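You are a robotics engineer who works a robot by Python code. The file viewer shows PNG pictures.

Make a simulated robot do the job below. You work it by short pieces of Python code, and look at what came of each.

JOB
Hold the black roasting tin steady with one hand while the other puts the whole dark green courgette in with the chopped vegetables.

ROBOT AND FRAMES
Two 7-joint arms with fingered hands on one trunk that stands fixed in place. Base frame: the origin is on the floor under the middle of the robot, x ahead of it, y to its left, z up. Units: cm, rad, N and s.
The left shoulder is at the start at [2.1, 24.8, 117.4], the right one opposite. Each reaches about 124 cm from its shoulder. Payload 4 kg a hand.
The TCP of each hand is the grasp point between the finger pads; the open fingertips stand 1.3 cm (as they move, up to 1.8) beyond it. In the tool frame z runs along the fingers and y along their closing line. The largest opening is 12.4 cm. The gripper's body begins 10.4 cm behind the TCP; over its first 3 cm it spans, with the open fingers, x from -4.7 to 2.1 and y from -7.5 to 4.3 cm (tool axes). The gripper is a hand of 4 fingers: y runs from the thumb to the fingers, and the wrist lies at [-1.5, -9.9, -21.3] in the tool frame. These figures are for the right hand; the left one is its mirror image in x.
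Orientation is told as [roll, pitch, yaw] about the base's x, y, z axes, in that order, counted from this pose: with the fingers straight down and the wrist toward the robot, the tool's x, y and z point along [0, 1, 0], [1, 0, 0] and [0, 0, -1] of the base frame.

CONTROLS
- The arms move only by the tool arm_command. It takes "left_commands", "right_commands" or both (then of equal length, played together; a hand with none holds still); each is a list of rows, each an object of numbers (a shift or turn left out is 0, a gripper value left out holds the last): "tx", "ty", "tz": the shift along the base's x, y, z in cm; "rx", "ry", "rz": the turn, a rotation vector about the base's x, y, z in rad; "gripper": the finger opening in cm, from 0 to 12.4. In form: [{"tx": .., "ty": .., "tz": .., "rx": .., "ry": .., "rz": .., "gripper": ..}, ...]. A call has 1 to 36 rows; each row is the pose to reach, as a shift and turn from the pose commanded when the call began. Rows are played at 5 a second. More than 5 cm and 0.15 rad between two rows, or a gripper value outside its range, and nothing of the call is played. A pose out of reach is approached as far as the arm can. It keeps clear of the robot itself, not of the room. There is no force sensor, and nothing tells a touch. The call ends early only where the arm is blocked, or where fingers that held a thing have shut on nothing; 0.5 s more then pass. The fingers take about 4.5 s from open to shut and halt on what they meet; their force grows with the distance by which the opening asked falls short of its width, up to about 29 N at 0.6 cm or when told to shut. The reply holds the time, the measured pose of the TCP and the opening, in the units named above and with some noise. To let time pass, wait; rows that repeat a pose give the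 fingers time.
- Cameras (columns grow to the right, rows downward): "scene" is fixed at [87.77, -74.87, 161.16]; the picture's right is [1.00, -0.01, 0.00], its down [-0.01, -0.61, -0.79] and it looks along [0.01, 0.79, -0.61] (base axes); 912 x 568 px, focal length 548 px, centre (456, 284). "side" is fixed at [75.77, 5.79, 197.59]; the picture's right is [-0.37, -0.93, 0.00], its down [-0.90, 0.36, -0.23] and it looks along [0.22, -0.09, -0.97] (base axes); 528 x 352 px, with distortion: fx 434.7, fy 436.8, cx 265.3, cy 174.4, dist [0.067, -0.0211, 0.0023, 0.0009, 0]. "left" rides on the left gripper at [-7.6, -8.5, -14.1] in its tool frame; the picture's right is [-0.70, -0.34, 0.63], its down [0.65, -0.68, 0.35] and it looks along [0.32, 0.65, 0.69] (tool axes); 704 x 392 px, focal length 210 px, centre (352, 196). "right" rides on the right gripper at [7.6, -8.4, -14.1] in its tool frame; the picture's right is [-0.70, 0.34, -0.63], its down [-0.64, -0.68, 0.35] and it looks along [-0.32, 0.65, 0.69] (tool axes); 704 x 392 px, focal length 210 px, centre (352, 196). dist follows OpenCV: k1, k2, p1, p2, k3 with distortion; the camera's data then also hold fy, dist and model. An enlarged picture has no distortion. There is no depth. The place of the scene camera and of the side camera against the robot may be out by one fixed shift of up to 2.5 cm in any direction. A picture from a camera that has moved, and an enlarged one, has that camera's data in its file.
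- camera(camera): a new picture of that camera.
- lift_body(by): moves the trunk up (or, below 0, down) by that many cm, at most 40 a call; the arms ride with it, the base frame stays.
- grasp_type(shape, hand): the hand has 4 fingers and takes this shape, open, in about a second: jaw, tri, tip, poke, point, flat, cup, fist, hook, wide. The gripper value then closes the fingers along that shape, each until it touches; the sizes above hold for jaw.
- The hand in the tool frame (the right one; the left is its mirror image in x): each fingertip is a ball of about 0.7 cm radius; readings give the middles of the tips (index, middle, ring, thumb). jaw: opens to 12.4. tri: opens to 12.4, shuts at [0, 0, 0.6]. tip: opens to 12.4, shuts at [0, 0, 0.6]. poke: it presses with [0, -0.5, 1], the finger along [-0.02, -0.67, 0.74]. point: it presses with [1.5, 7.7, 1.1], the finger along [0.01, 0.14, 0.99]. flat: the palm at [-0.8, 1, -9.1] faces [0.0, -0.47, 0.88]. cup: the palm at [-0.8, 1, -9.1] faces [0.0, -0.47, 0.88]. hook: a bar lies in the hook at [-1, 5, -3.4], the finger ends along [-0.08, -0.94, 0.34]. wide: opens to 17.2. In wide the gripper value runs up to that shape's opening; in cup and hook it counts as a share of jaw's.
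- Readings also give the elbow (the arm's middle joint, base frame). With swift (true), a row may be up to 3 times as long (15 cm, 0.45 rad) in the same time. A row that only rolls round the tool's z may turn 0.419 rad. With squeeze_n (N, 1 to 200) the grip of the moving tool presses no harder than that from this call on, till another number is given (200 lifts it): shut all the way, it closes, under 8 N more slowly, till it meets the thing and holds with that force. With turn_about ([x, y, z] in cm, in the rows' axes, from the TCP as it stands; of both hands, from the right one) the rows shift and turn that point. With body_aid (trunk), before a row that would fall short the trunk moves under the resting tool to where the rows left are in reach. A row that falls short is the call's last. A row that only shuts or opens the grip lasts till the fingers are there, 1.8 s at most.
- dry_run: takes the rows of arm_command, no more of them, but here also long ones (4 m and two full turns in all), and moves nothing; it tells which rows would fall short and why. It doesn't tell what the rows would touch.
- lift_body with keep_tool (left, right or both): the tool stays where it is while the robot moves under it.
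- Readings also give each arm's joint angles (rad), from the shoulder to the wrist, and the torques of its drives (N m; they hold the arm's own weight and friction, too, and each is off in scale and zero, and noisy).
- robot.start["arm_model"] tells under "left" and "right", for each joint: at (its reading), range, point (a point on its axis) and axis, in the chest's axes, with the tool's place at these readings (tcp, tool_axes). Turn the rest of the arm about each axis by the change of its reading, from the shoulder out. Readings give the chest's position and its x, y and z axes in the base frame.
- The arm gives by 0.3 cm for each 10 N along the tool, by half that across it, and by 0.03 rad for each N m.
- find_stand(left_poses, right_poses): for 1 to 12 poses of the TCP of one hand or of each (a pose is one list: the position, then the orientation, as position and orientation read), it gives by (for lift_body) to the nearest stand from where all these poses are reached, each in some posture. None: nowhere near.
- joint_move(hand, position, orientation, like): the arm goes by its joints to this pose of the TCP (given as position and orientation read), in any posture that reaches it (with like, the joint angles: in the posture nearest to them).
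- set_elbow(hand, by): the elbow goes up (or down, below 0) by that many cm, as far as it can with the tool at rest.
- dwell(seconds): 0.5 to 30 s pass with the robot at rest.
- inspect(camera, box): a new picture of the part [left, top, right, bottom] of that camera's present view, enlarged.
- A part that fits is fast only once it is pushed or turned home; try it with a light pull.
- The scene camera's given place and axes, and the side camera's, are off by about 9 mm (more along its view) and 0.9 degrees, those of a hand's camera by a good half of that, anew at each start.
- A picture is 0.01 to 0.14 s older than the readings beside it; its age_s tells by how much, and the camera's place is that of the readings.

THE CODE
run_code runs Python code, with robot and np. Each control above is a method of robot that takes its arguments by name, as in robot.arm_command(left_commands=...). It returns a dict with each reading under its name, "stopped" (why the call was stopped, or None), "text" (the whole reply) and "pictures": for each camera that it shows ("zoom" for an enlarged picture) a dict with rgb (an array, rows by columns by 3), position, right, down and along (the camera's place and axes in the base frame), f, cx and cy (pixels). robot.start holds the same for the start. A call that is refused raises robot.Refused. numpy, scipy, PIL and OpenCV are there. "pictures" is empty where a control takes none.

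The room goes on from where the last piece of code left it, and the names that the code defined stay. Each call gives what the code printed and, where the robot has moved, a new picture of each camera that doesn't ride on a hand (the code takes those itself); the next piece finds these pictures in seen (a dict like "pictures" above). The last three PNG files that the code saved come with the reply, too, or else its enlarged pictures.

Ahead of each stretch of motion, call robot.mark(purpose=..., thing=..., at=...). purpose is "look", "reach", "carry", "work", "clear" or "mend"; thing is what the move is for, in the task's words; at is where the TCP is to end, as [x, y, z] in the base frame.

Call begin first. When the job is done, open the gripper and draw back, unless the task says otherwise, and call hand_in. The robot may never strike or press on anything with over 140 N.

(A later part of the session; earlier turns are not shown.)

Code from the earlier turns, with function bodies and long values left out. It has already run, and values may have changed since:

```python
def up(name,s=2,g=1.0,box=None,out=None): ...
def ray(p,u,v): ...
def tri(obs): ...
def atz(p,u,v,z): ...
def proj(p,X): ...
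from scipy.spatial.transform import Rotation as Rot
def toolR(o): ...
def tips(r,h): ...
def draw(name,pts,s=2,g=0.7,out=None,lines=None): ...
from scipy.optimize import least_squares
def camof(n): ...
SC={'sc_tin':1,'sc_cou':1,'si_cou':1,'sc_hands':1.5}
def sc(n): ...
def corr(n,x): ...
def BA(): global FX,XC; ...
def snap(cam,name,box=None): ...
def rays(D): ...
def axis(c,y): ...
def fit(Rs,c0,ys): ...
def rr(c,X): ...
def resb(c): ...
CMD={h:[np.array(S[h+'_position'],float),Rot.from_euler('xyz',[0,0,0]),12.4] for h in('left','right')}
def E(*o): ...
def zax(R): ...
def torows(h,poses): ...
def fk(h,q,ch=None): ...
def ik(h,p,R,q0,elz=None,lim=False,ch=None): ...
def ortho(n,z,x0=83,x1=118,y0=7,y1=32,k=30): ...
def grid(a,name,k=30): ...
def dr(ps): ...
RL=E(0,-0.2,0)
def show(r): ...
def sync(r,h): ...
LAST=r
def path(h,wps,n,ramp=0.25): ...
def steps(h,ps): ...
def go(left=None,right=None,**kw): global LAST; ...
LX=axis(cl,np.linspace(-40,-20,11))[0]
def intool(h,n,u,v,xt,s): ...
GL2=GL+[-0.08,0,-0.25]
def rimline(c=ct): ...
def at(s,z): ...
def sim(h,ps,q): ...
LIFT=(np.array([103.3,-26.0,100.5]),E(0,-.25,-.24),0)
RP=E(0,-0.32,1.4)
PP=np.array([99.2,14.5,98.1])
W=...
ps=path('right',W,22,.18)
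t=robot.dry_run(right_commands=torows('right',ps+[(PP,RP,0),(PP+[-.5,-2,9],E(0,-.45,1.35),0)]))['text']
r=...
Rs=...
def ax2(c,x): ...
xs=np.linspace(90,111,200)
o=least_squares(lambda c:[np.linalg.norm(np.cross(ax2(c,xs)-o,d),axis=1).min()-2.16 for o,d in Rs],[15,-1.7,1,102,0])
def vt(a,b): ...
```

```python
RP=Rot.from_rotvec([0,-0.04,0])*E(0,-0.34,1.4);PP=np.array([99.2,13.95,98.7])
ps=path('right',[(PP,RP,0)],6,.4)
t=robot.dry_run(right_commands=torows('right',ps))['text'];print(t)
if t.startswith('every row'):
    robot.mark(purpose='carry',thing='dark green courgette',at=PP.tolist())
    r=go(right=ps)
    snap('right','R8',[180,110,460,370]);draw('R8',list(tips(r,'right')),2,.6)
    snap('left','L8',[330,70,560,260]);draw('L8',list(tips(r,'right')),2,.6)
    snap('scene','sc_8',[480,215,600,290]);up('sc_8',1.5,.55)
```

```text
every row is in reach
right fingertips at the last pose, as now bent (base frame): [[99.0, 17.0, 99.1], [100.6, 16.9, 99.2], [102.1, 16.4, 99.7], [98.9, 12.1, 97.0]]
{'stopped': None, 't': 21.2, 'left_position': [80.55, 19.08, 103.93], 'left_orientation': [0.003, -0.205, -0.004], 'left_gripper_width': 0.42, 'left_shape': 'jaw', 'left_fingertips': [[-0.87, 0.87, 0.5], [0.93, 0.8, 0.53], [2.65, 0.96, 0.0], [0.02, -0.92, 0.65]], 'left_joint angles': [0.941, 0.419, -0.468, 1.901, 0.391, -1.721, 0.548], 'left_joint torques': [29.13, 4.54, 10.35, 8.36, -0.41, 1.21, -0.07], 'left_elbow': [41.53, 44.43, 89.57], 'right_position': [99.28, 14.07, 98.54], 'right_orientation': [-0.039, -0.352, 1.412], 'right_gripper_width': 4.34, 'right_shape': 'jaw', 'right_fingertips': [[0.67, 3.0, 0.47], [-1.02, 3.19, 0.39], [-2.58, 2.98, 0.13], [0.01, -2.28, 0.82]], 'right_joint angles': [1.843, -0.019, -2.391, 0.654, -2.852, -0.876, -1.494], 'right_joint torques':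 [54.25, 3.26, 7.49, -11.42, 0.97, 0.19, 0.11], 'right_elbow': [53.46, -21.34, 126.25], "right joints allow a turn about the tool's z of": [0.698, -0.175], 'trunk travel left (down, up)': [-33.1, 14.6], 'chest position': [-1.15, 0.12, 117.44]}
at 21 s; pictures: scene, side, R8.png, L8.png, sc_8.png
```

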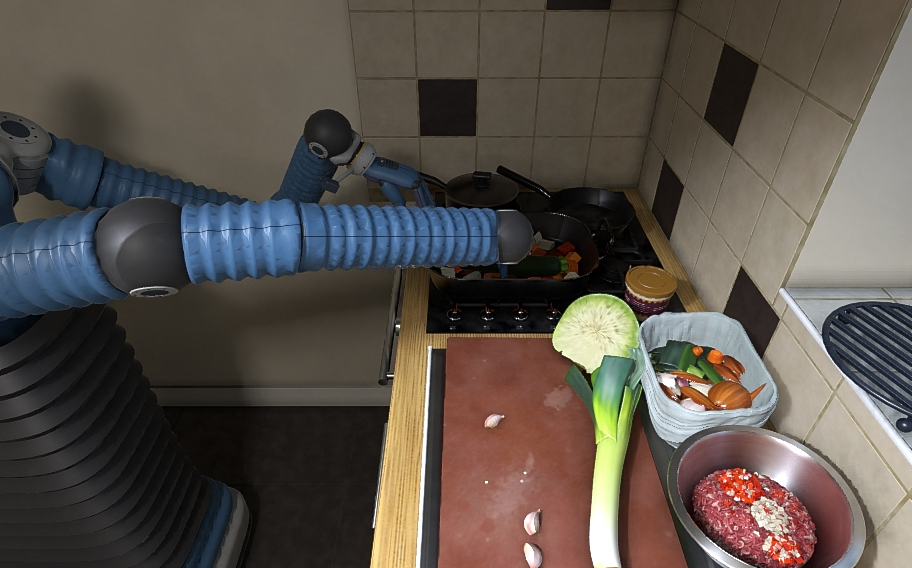

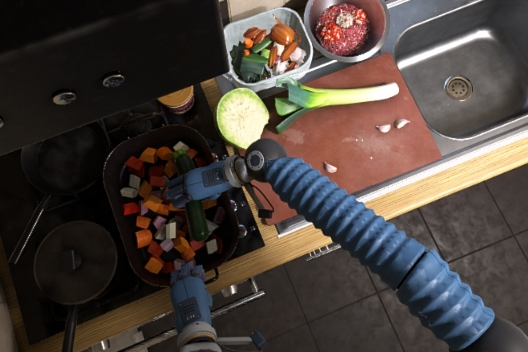

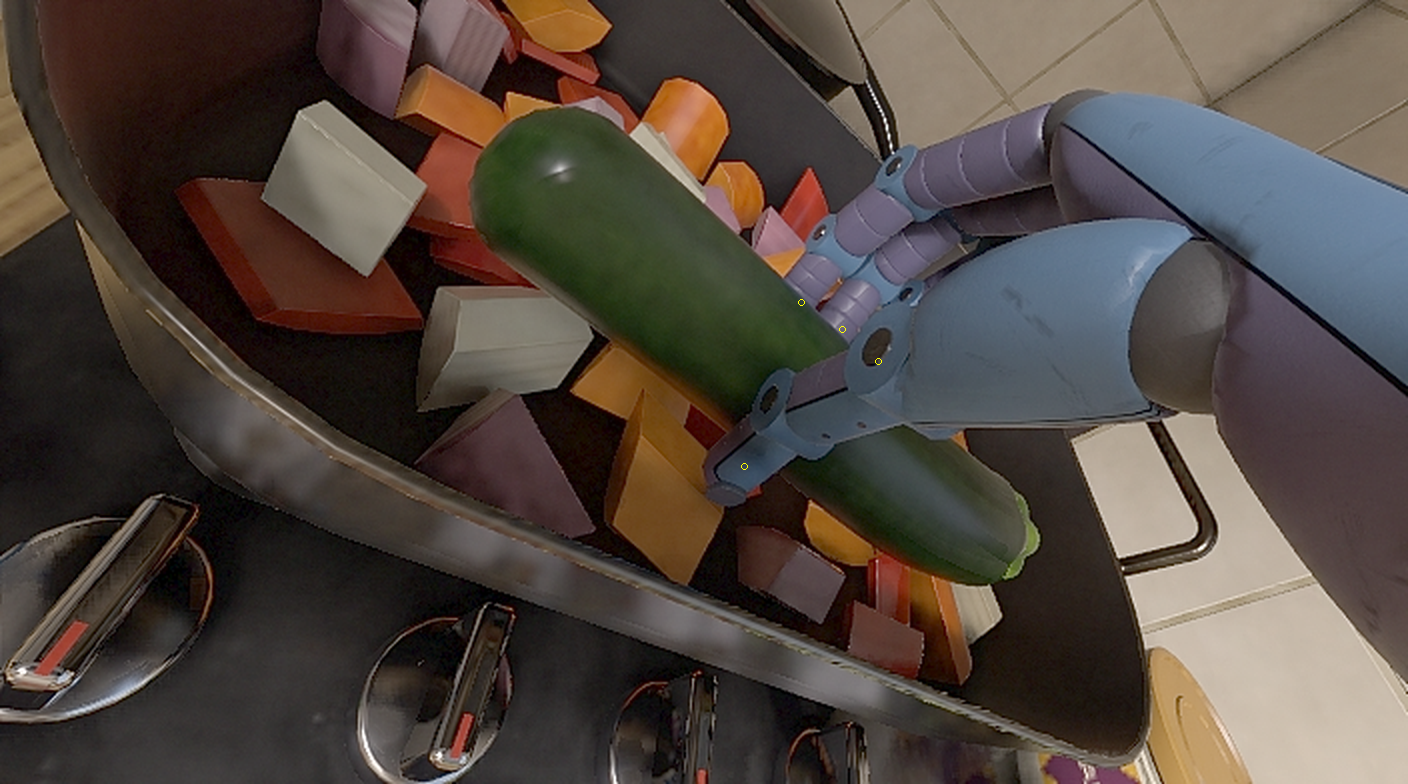

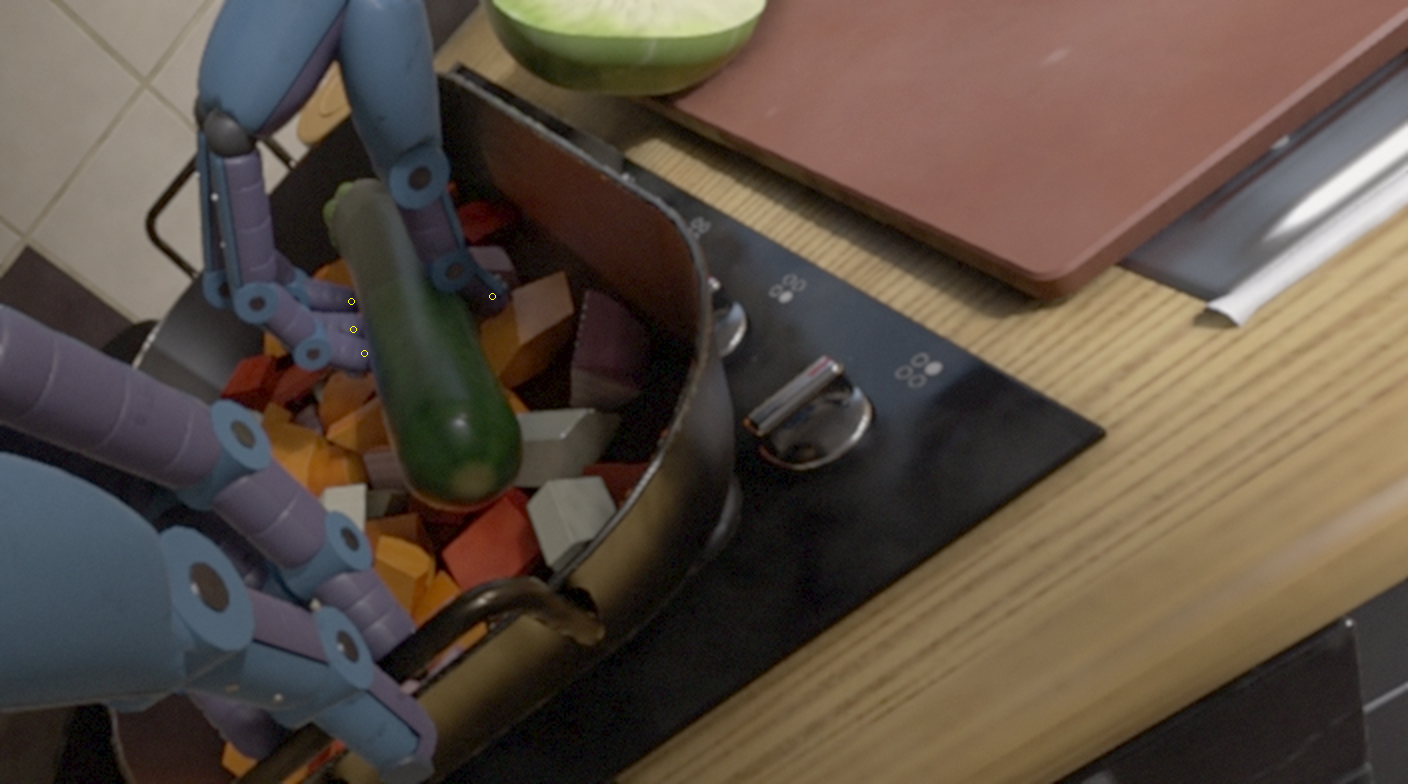

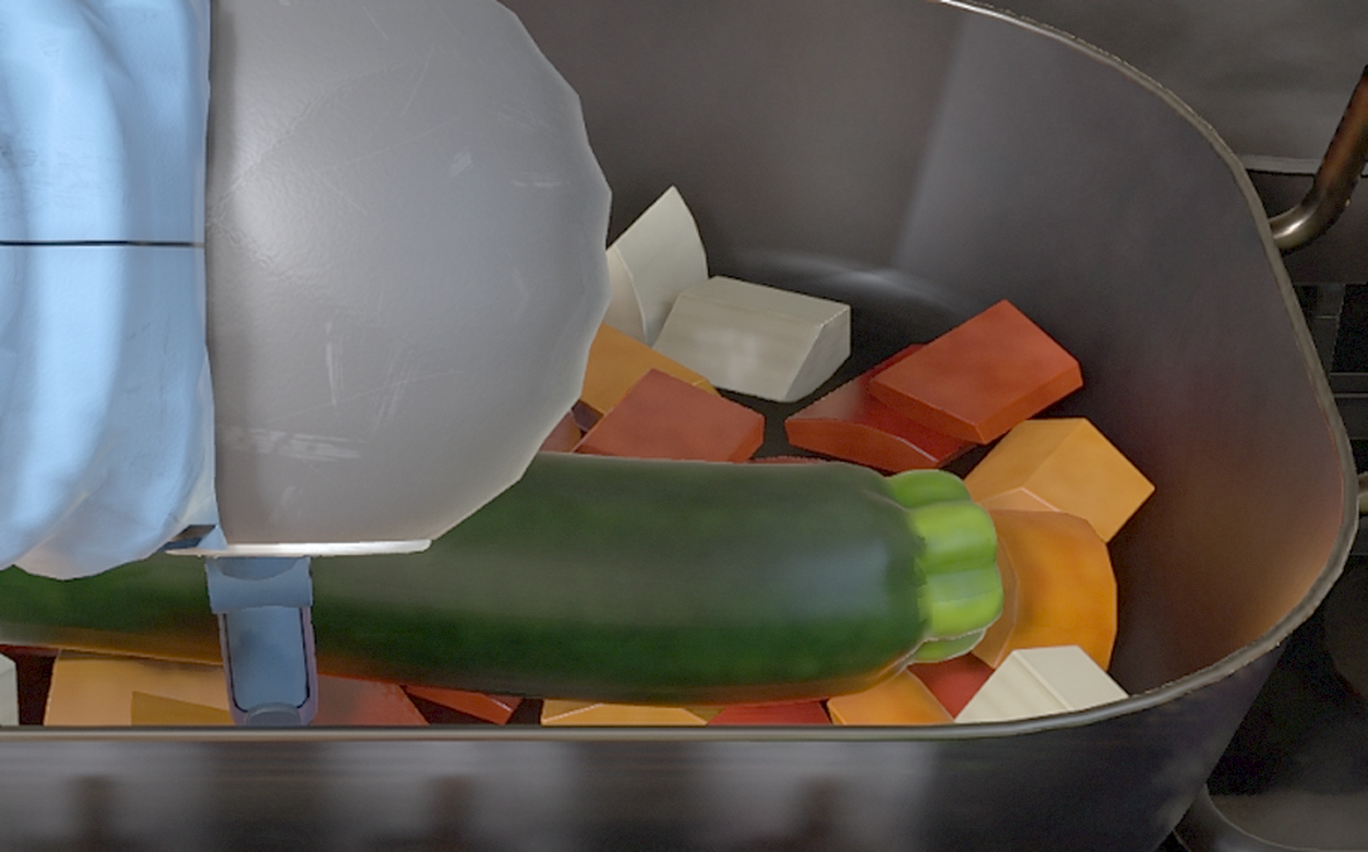

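```python
P1=PP+[0,0,-0.2]
op=[(P1,RP,4.6),(P1,RP,6.8)]
save=list(CMD['right']);CMD['right']=[P1,RP,6.8]
END=np.array([95,1,114.])
out=path('right',[(P1+[0,-0.3,6],E(0,-.42,1.38),7.6),(END,E(0,-.6,1.15),10)],11,.3);CMD['right']=save
t=robot.dry_run(right_commands=torows('right',op+out))['text'];print(t,steps('right',op+out))
if t.startswith('every row'):
    robot.mark(purpose='clear',thing='dark green courgette',at=END.tolist())
    r=go(right=op+out)
    snap('left','L9',[300,70,560,300]);draw('L9',[],2,.6)
    snap('side','si_9',[90,115,270,300]);draw('si_9',[],2,.6,lines=[rimline()])
    snap('scene','sc_9',[380,170,640,335]);draw('sc_9',[],1.5,.6,lines=[rimline()])
```

```text
every row is in reach
right fingertips at the last pose, as now bent (base frame): [[95.5, 3.8, 115.2], [97.1, 3.2, 115.3], [98.4, 2.3, 115.5], [94.4, -0.3, 111.9]] (np.float64(3.1227830273212773), 0.05173645377297541)
{'stopped': None, 't': 25.1, 'left_position': [80.61, 18.96, 103.79], 'left_orientation': [0.005, -0.205, -0.004], 'left_gripper_width': 0.55, 'left_shape': 'jaw', 'left_fingertips': [[-0.75, 0.85, 0.52], [0.93, 0.8, 0.53], [2.55, 0.95, 0.01], [0.02, -0.92, 0.65]], 'left_joint angles': [0.941, 0.419, -0.466, 1.899, 0.391, -1.719, 0.548], 'left_joint torques': [30.52, 4.33, 10.43, 9.5, -0.31, 1.43, 0.03], 'left_elbow': [41.53, 44.43, 89.57], 'right_position': [95.07, 1.06, 113.94], 'right_orientation': [0.0, -0.603, 1.149], 'right_gripper_width': 9.95, 'right_shape': 'jaw', 'right_fingertips': [[0.81, 5.74, 0.54], [-0.91, 5.7, 0.51], [-2.6, 5.75, -0.02], [-0.03, -5.79, 0.43]], 'right_joint angles': [2.098, 0.384, -2.274, 1.227, -2.686, -0.529, -1.59], 'right_joint torques': [47.92, -2.5, 12.39, -8.17, 0.18, -0.06, -0.07], 'right_elbow': [46.84, -41.96, 137.87], "right joints allow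 a turn about the tool's z of": [0.873, -1.571], 'trunk travel left (down, up)': [-33.1, 14.6], 'chest position': [-1.2, 0.14, 117.46]}
at 25 s; pictures: scene, side, L9.png, si_9.png, sc_9.png
```

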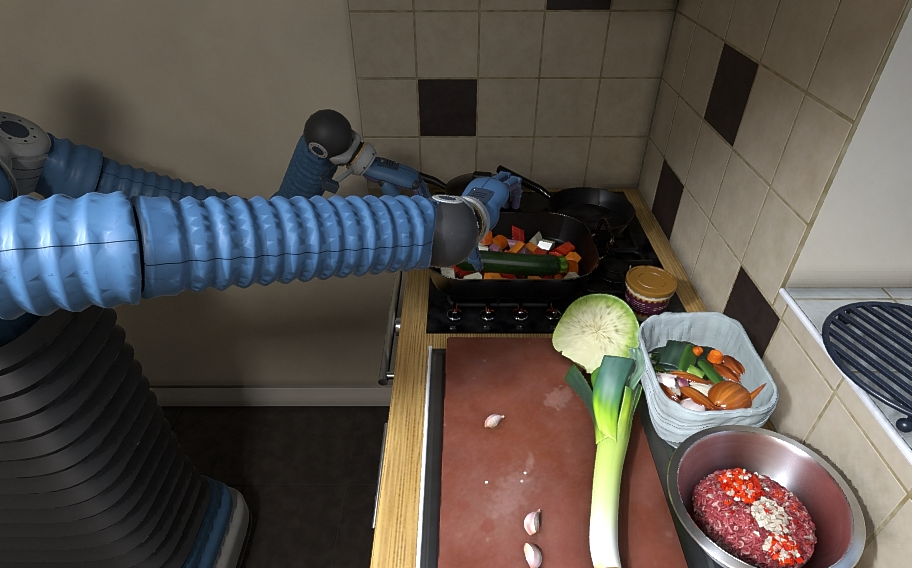

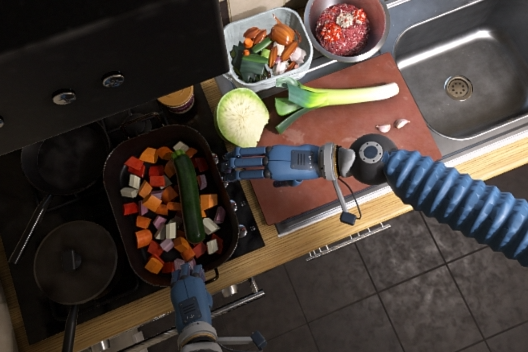

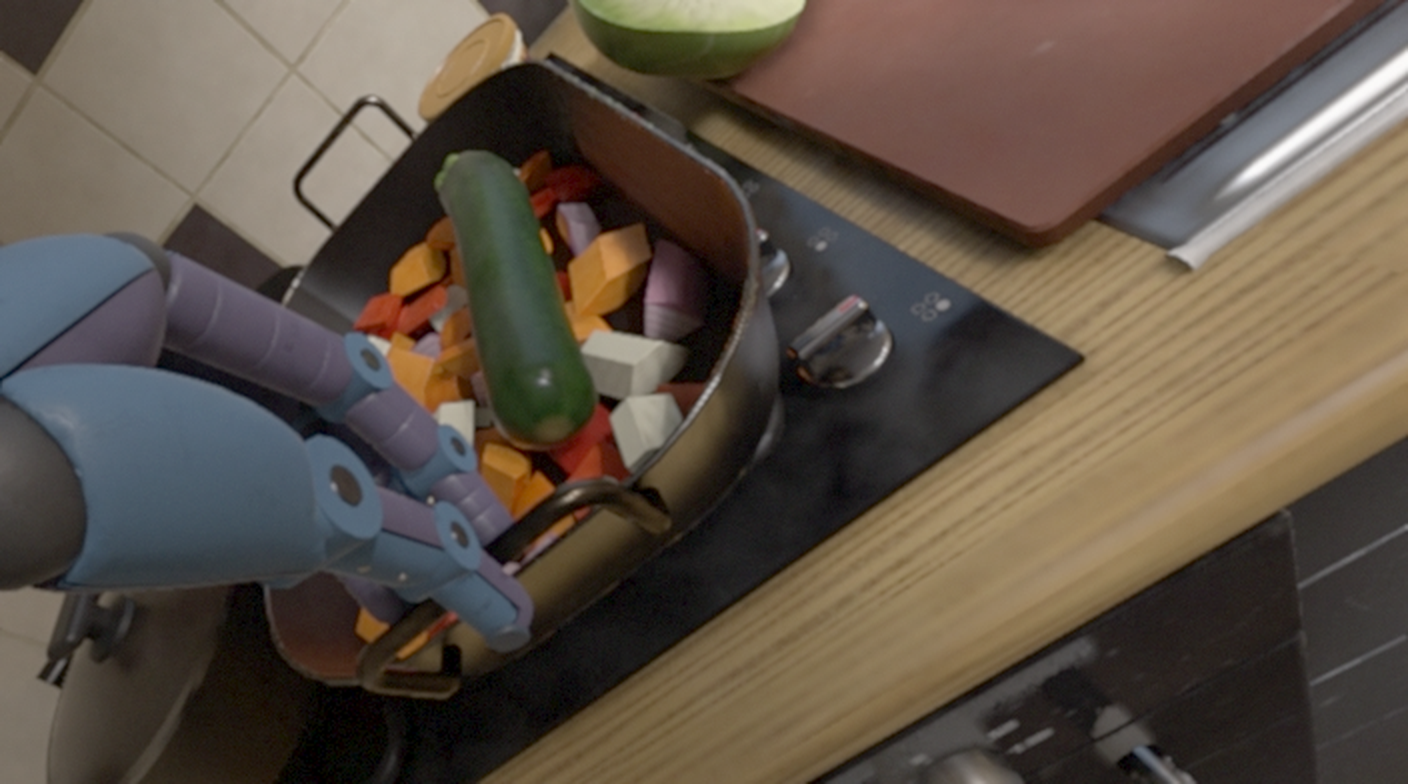

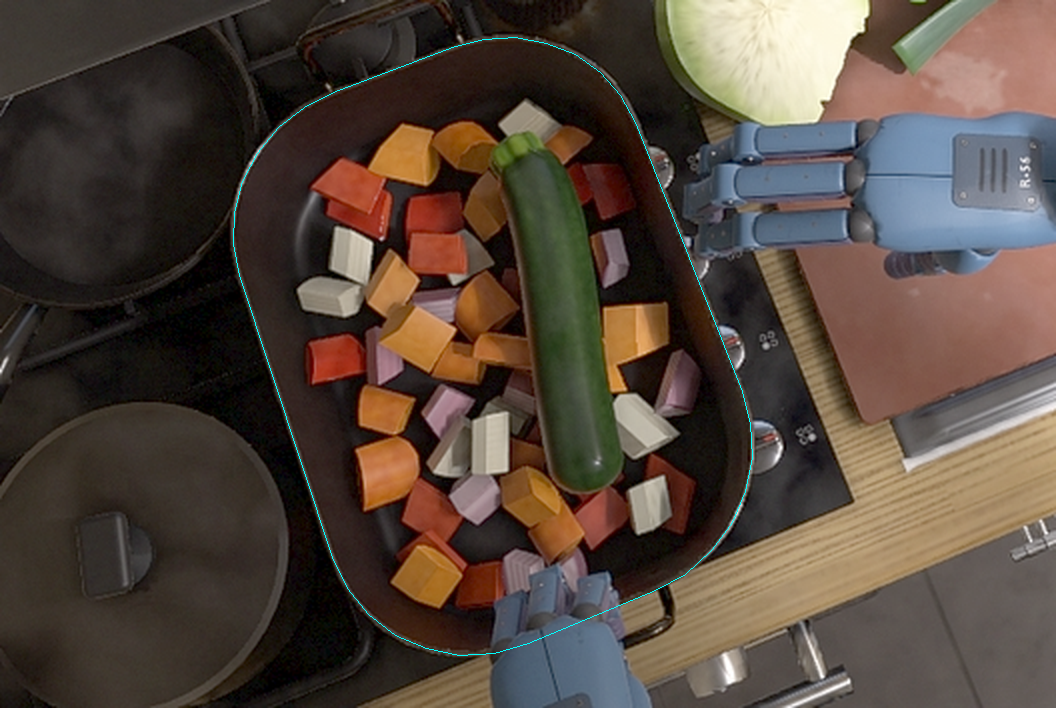

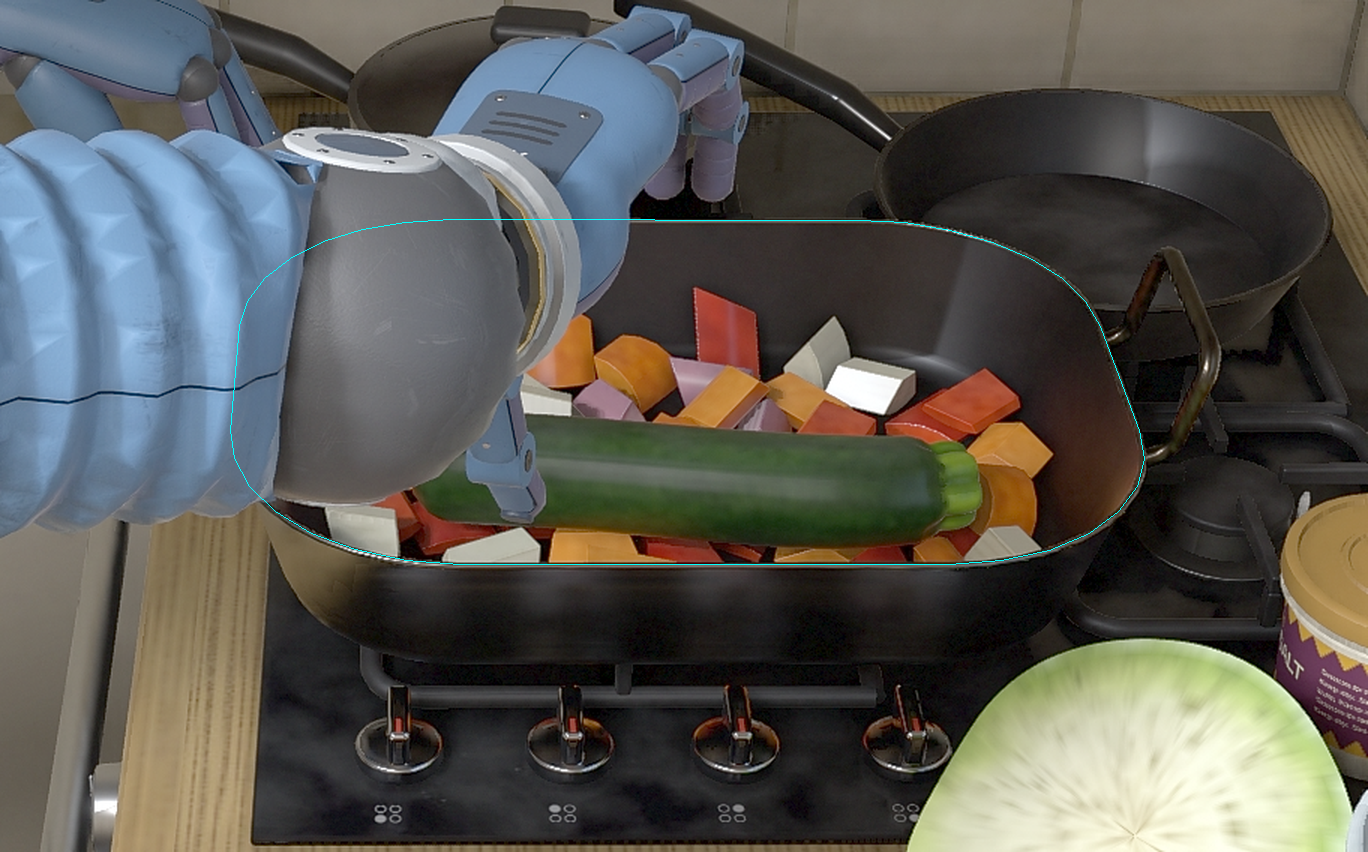

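```python
op=[(GL2,RL,3.4)]
save=list(CMD['left']);CMD['left']=[GL2,RL,3.4]
ENDL=np.array([76.5,18.9,115.])
out=path('left',[(GL2-4*zax(RL),RL,5.2),(ENDL,E(0,-.28,0),8.5)],9,.35)
sm=sim('left',out,LAST['left_joint angles']);print(sm[-1]);CMD['left']=save
t=robot.dry_run(left_commands=torows('left',op+out))['text'];print(t)
if t.startswith('every row') and sm[:,9].max()<49:
    robot.mark(purpose='clear',thing='black roasting tin',at=ENDL.tolist())
    r=go(left=op+out)
    snap('side','si_10',[90,115,270,300]);draw('si_10',[],2,.6,lines=[rimline()])
    snap('scene','sc_10',[440,330,720,568]);draw('sc_10',[FX[k] for k in('dA','dB','dC','gar')],1,.9,lines=[LX])
    snap('left','L10',[330,70,580,320]);draw('L10',[],2,.6)
```

```text
[ 1.06  0.41 -0.43  1.99  0.43 -1.87  0.56  0.   44.84 44.22 94.55]
every row is in reach
left fingertips at the last pose, as now bent (base frame): [[77.5, 18.1, 115.0], [77.5, 19.8, 115.0], [77.3, 21.4, 115.5], [75.8, 18.9, 114.3]]
{'stopped': None, 't': 28.6, 'left_position': [76.55, 18.9, 115.19], 'left_orientation': [0.001, -0.28, -0.003], 'left_gripper_width': 8.46, 'left_shape': 'jaw', 'left_fingertips': [[-0.84, 4.91, 0.51], [0.86, 4.95, 0.54], [2.57, 4.97, 0.02], [0.08, -4.96, 0.42]], 'left_joint angles': [1.063, 0.408, -0.424, 1.993, 0.426, -1.868, 0.557], 'left_joint torques': [30.77, 4.86, 10.55, 7.67, -0.26, 1.32, 0.06], 'left_elbow': [44.62, 44.09, 94.6], 'right_position': [95.04, 1.1, 113.98], 'right_orientation': [0.0, -0.604, 1.15], 'right_gripper_width': 9.95, 'right_shape': 'jaw', 'right_fingertips': [[0.81, 5.74, 0.54], [-0.91, 5.7, 0.51], [-2.6, 5.75, -0.02], [-0.03, -5.79, 0.43]], 'right_joint angles': [2.098, 0.384, -2.276, 1.225, -2.686, -0.531, -1.59], 'right_joint torques': [48.47, -2.27, 11.11, -7.32, 0.12, 0.2, 0.09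], 'right_elbow': [46.84, -41.96, 137.87], "left joints allow a turn about the tool's z of": [3.84, -0.349], 'trunk travel left (down, up)': [-33.1, 14.6], 'chest position': [-1.16, 0.1, 117.46]}
at 29 s; pictures: scene, side, si_10.png, sc_10.png, L10.png
```

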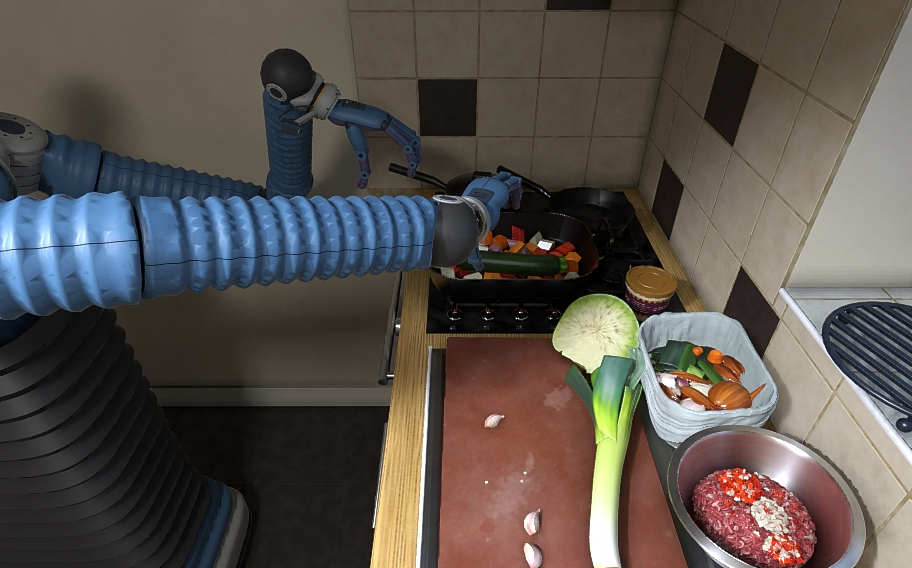

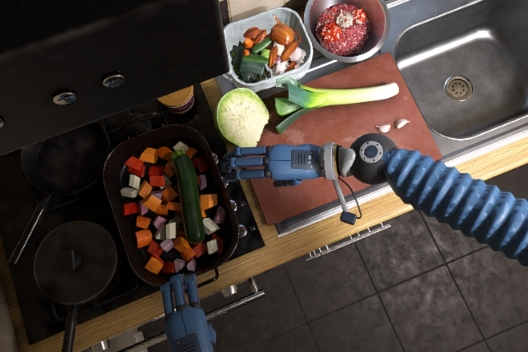

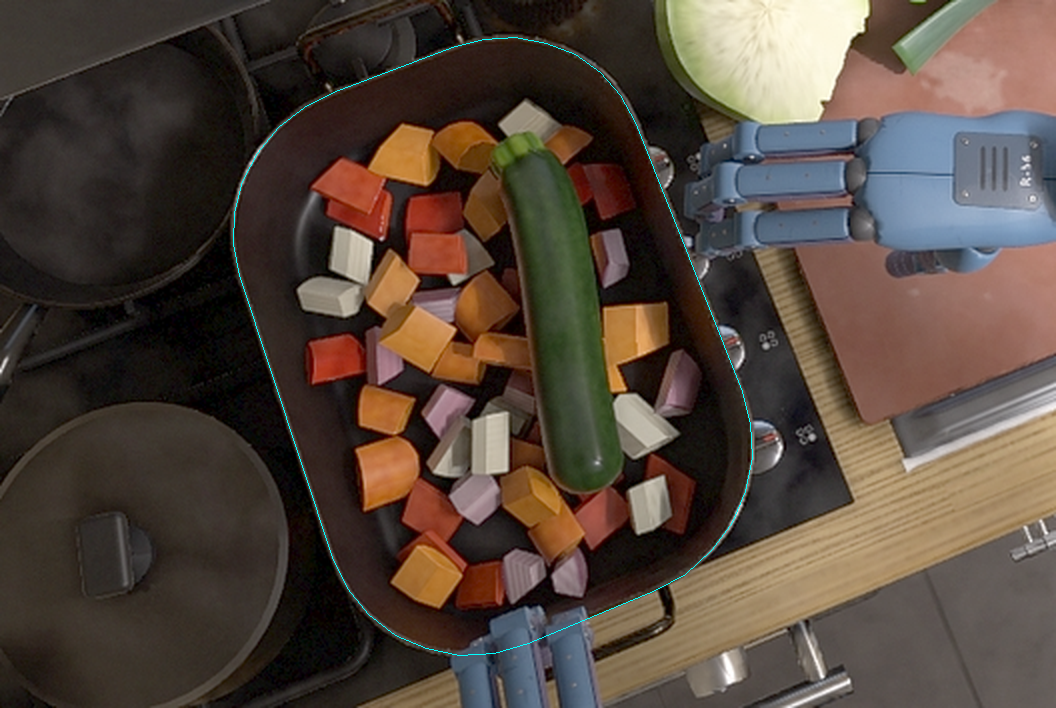

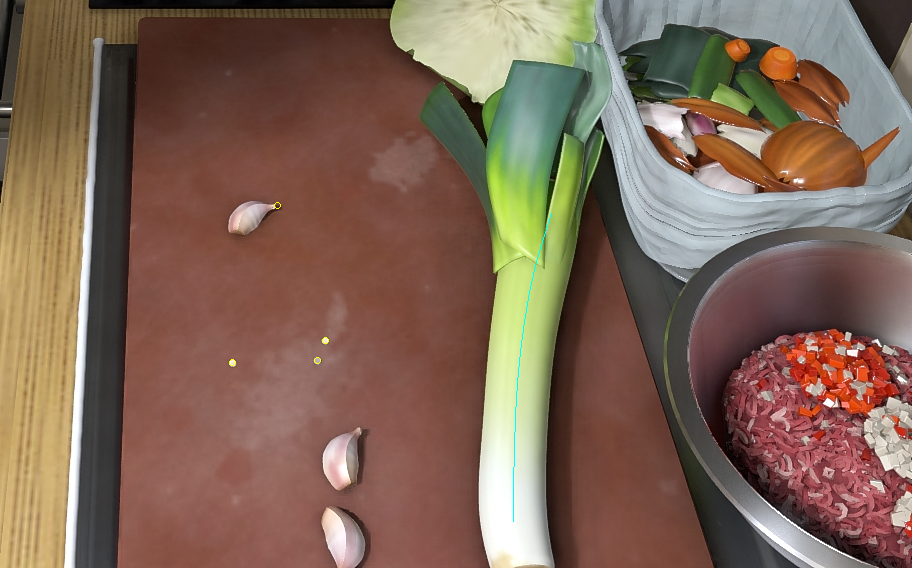

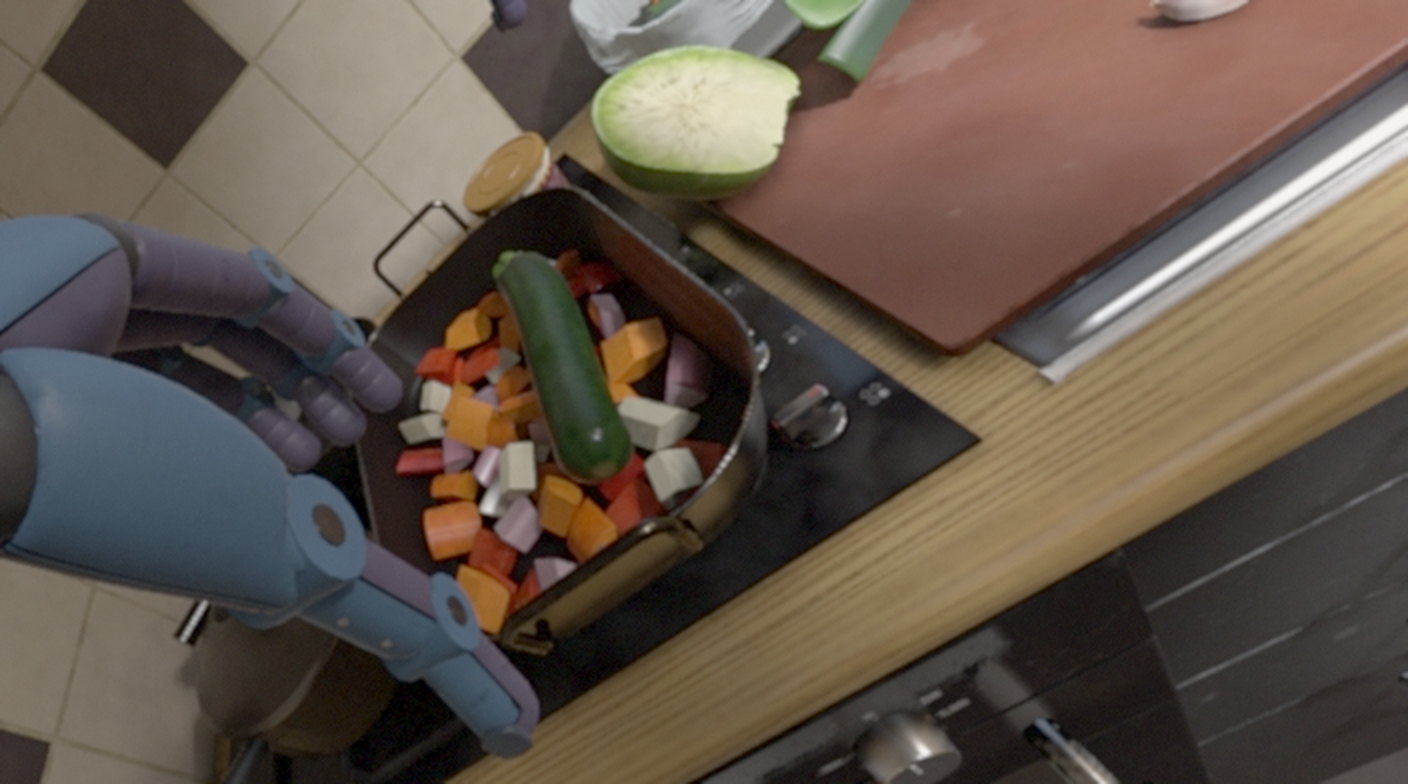

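Request:
hand_in()

```text
Handed in.
```

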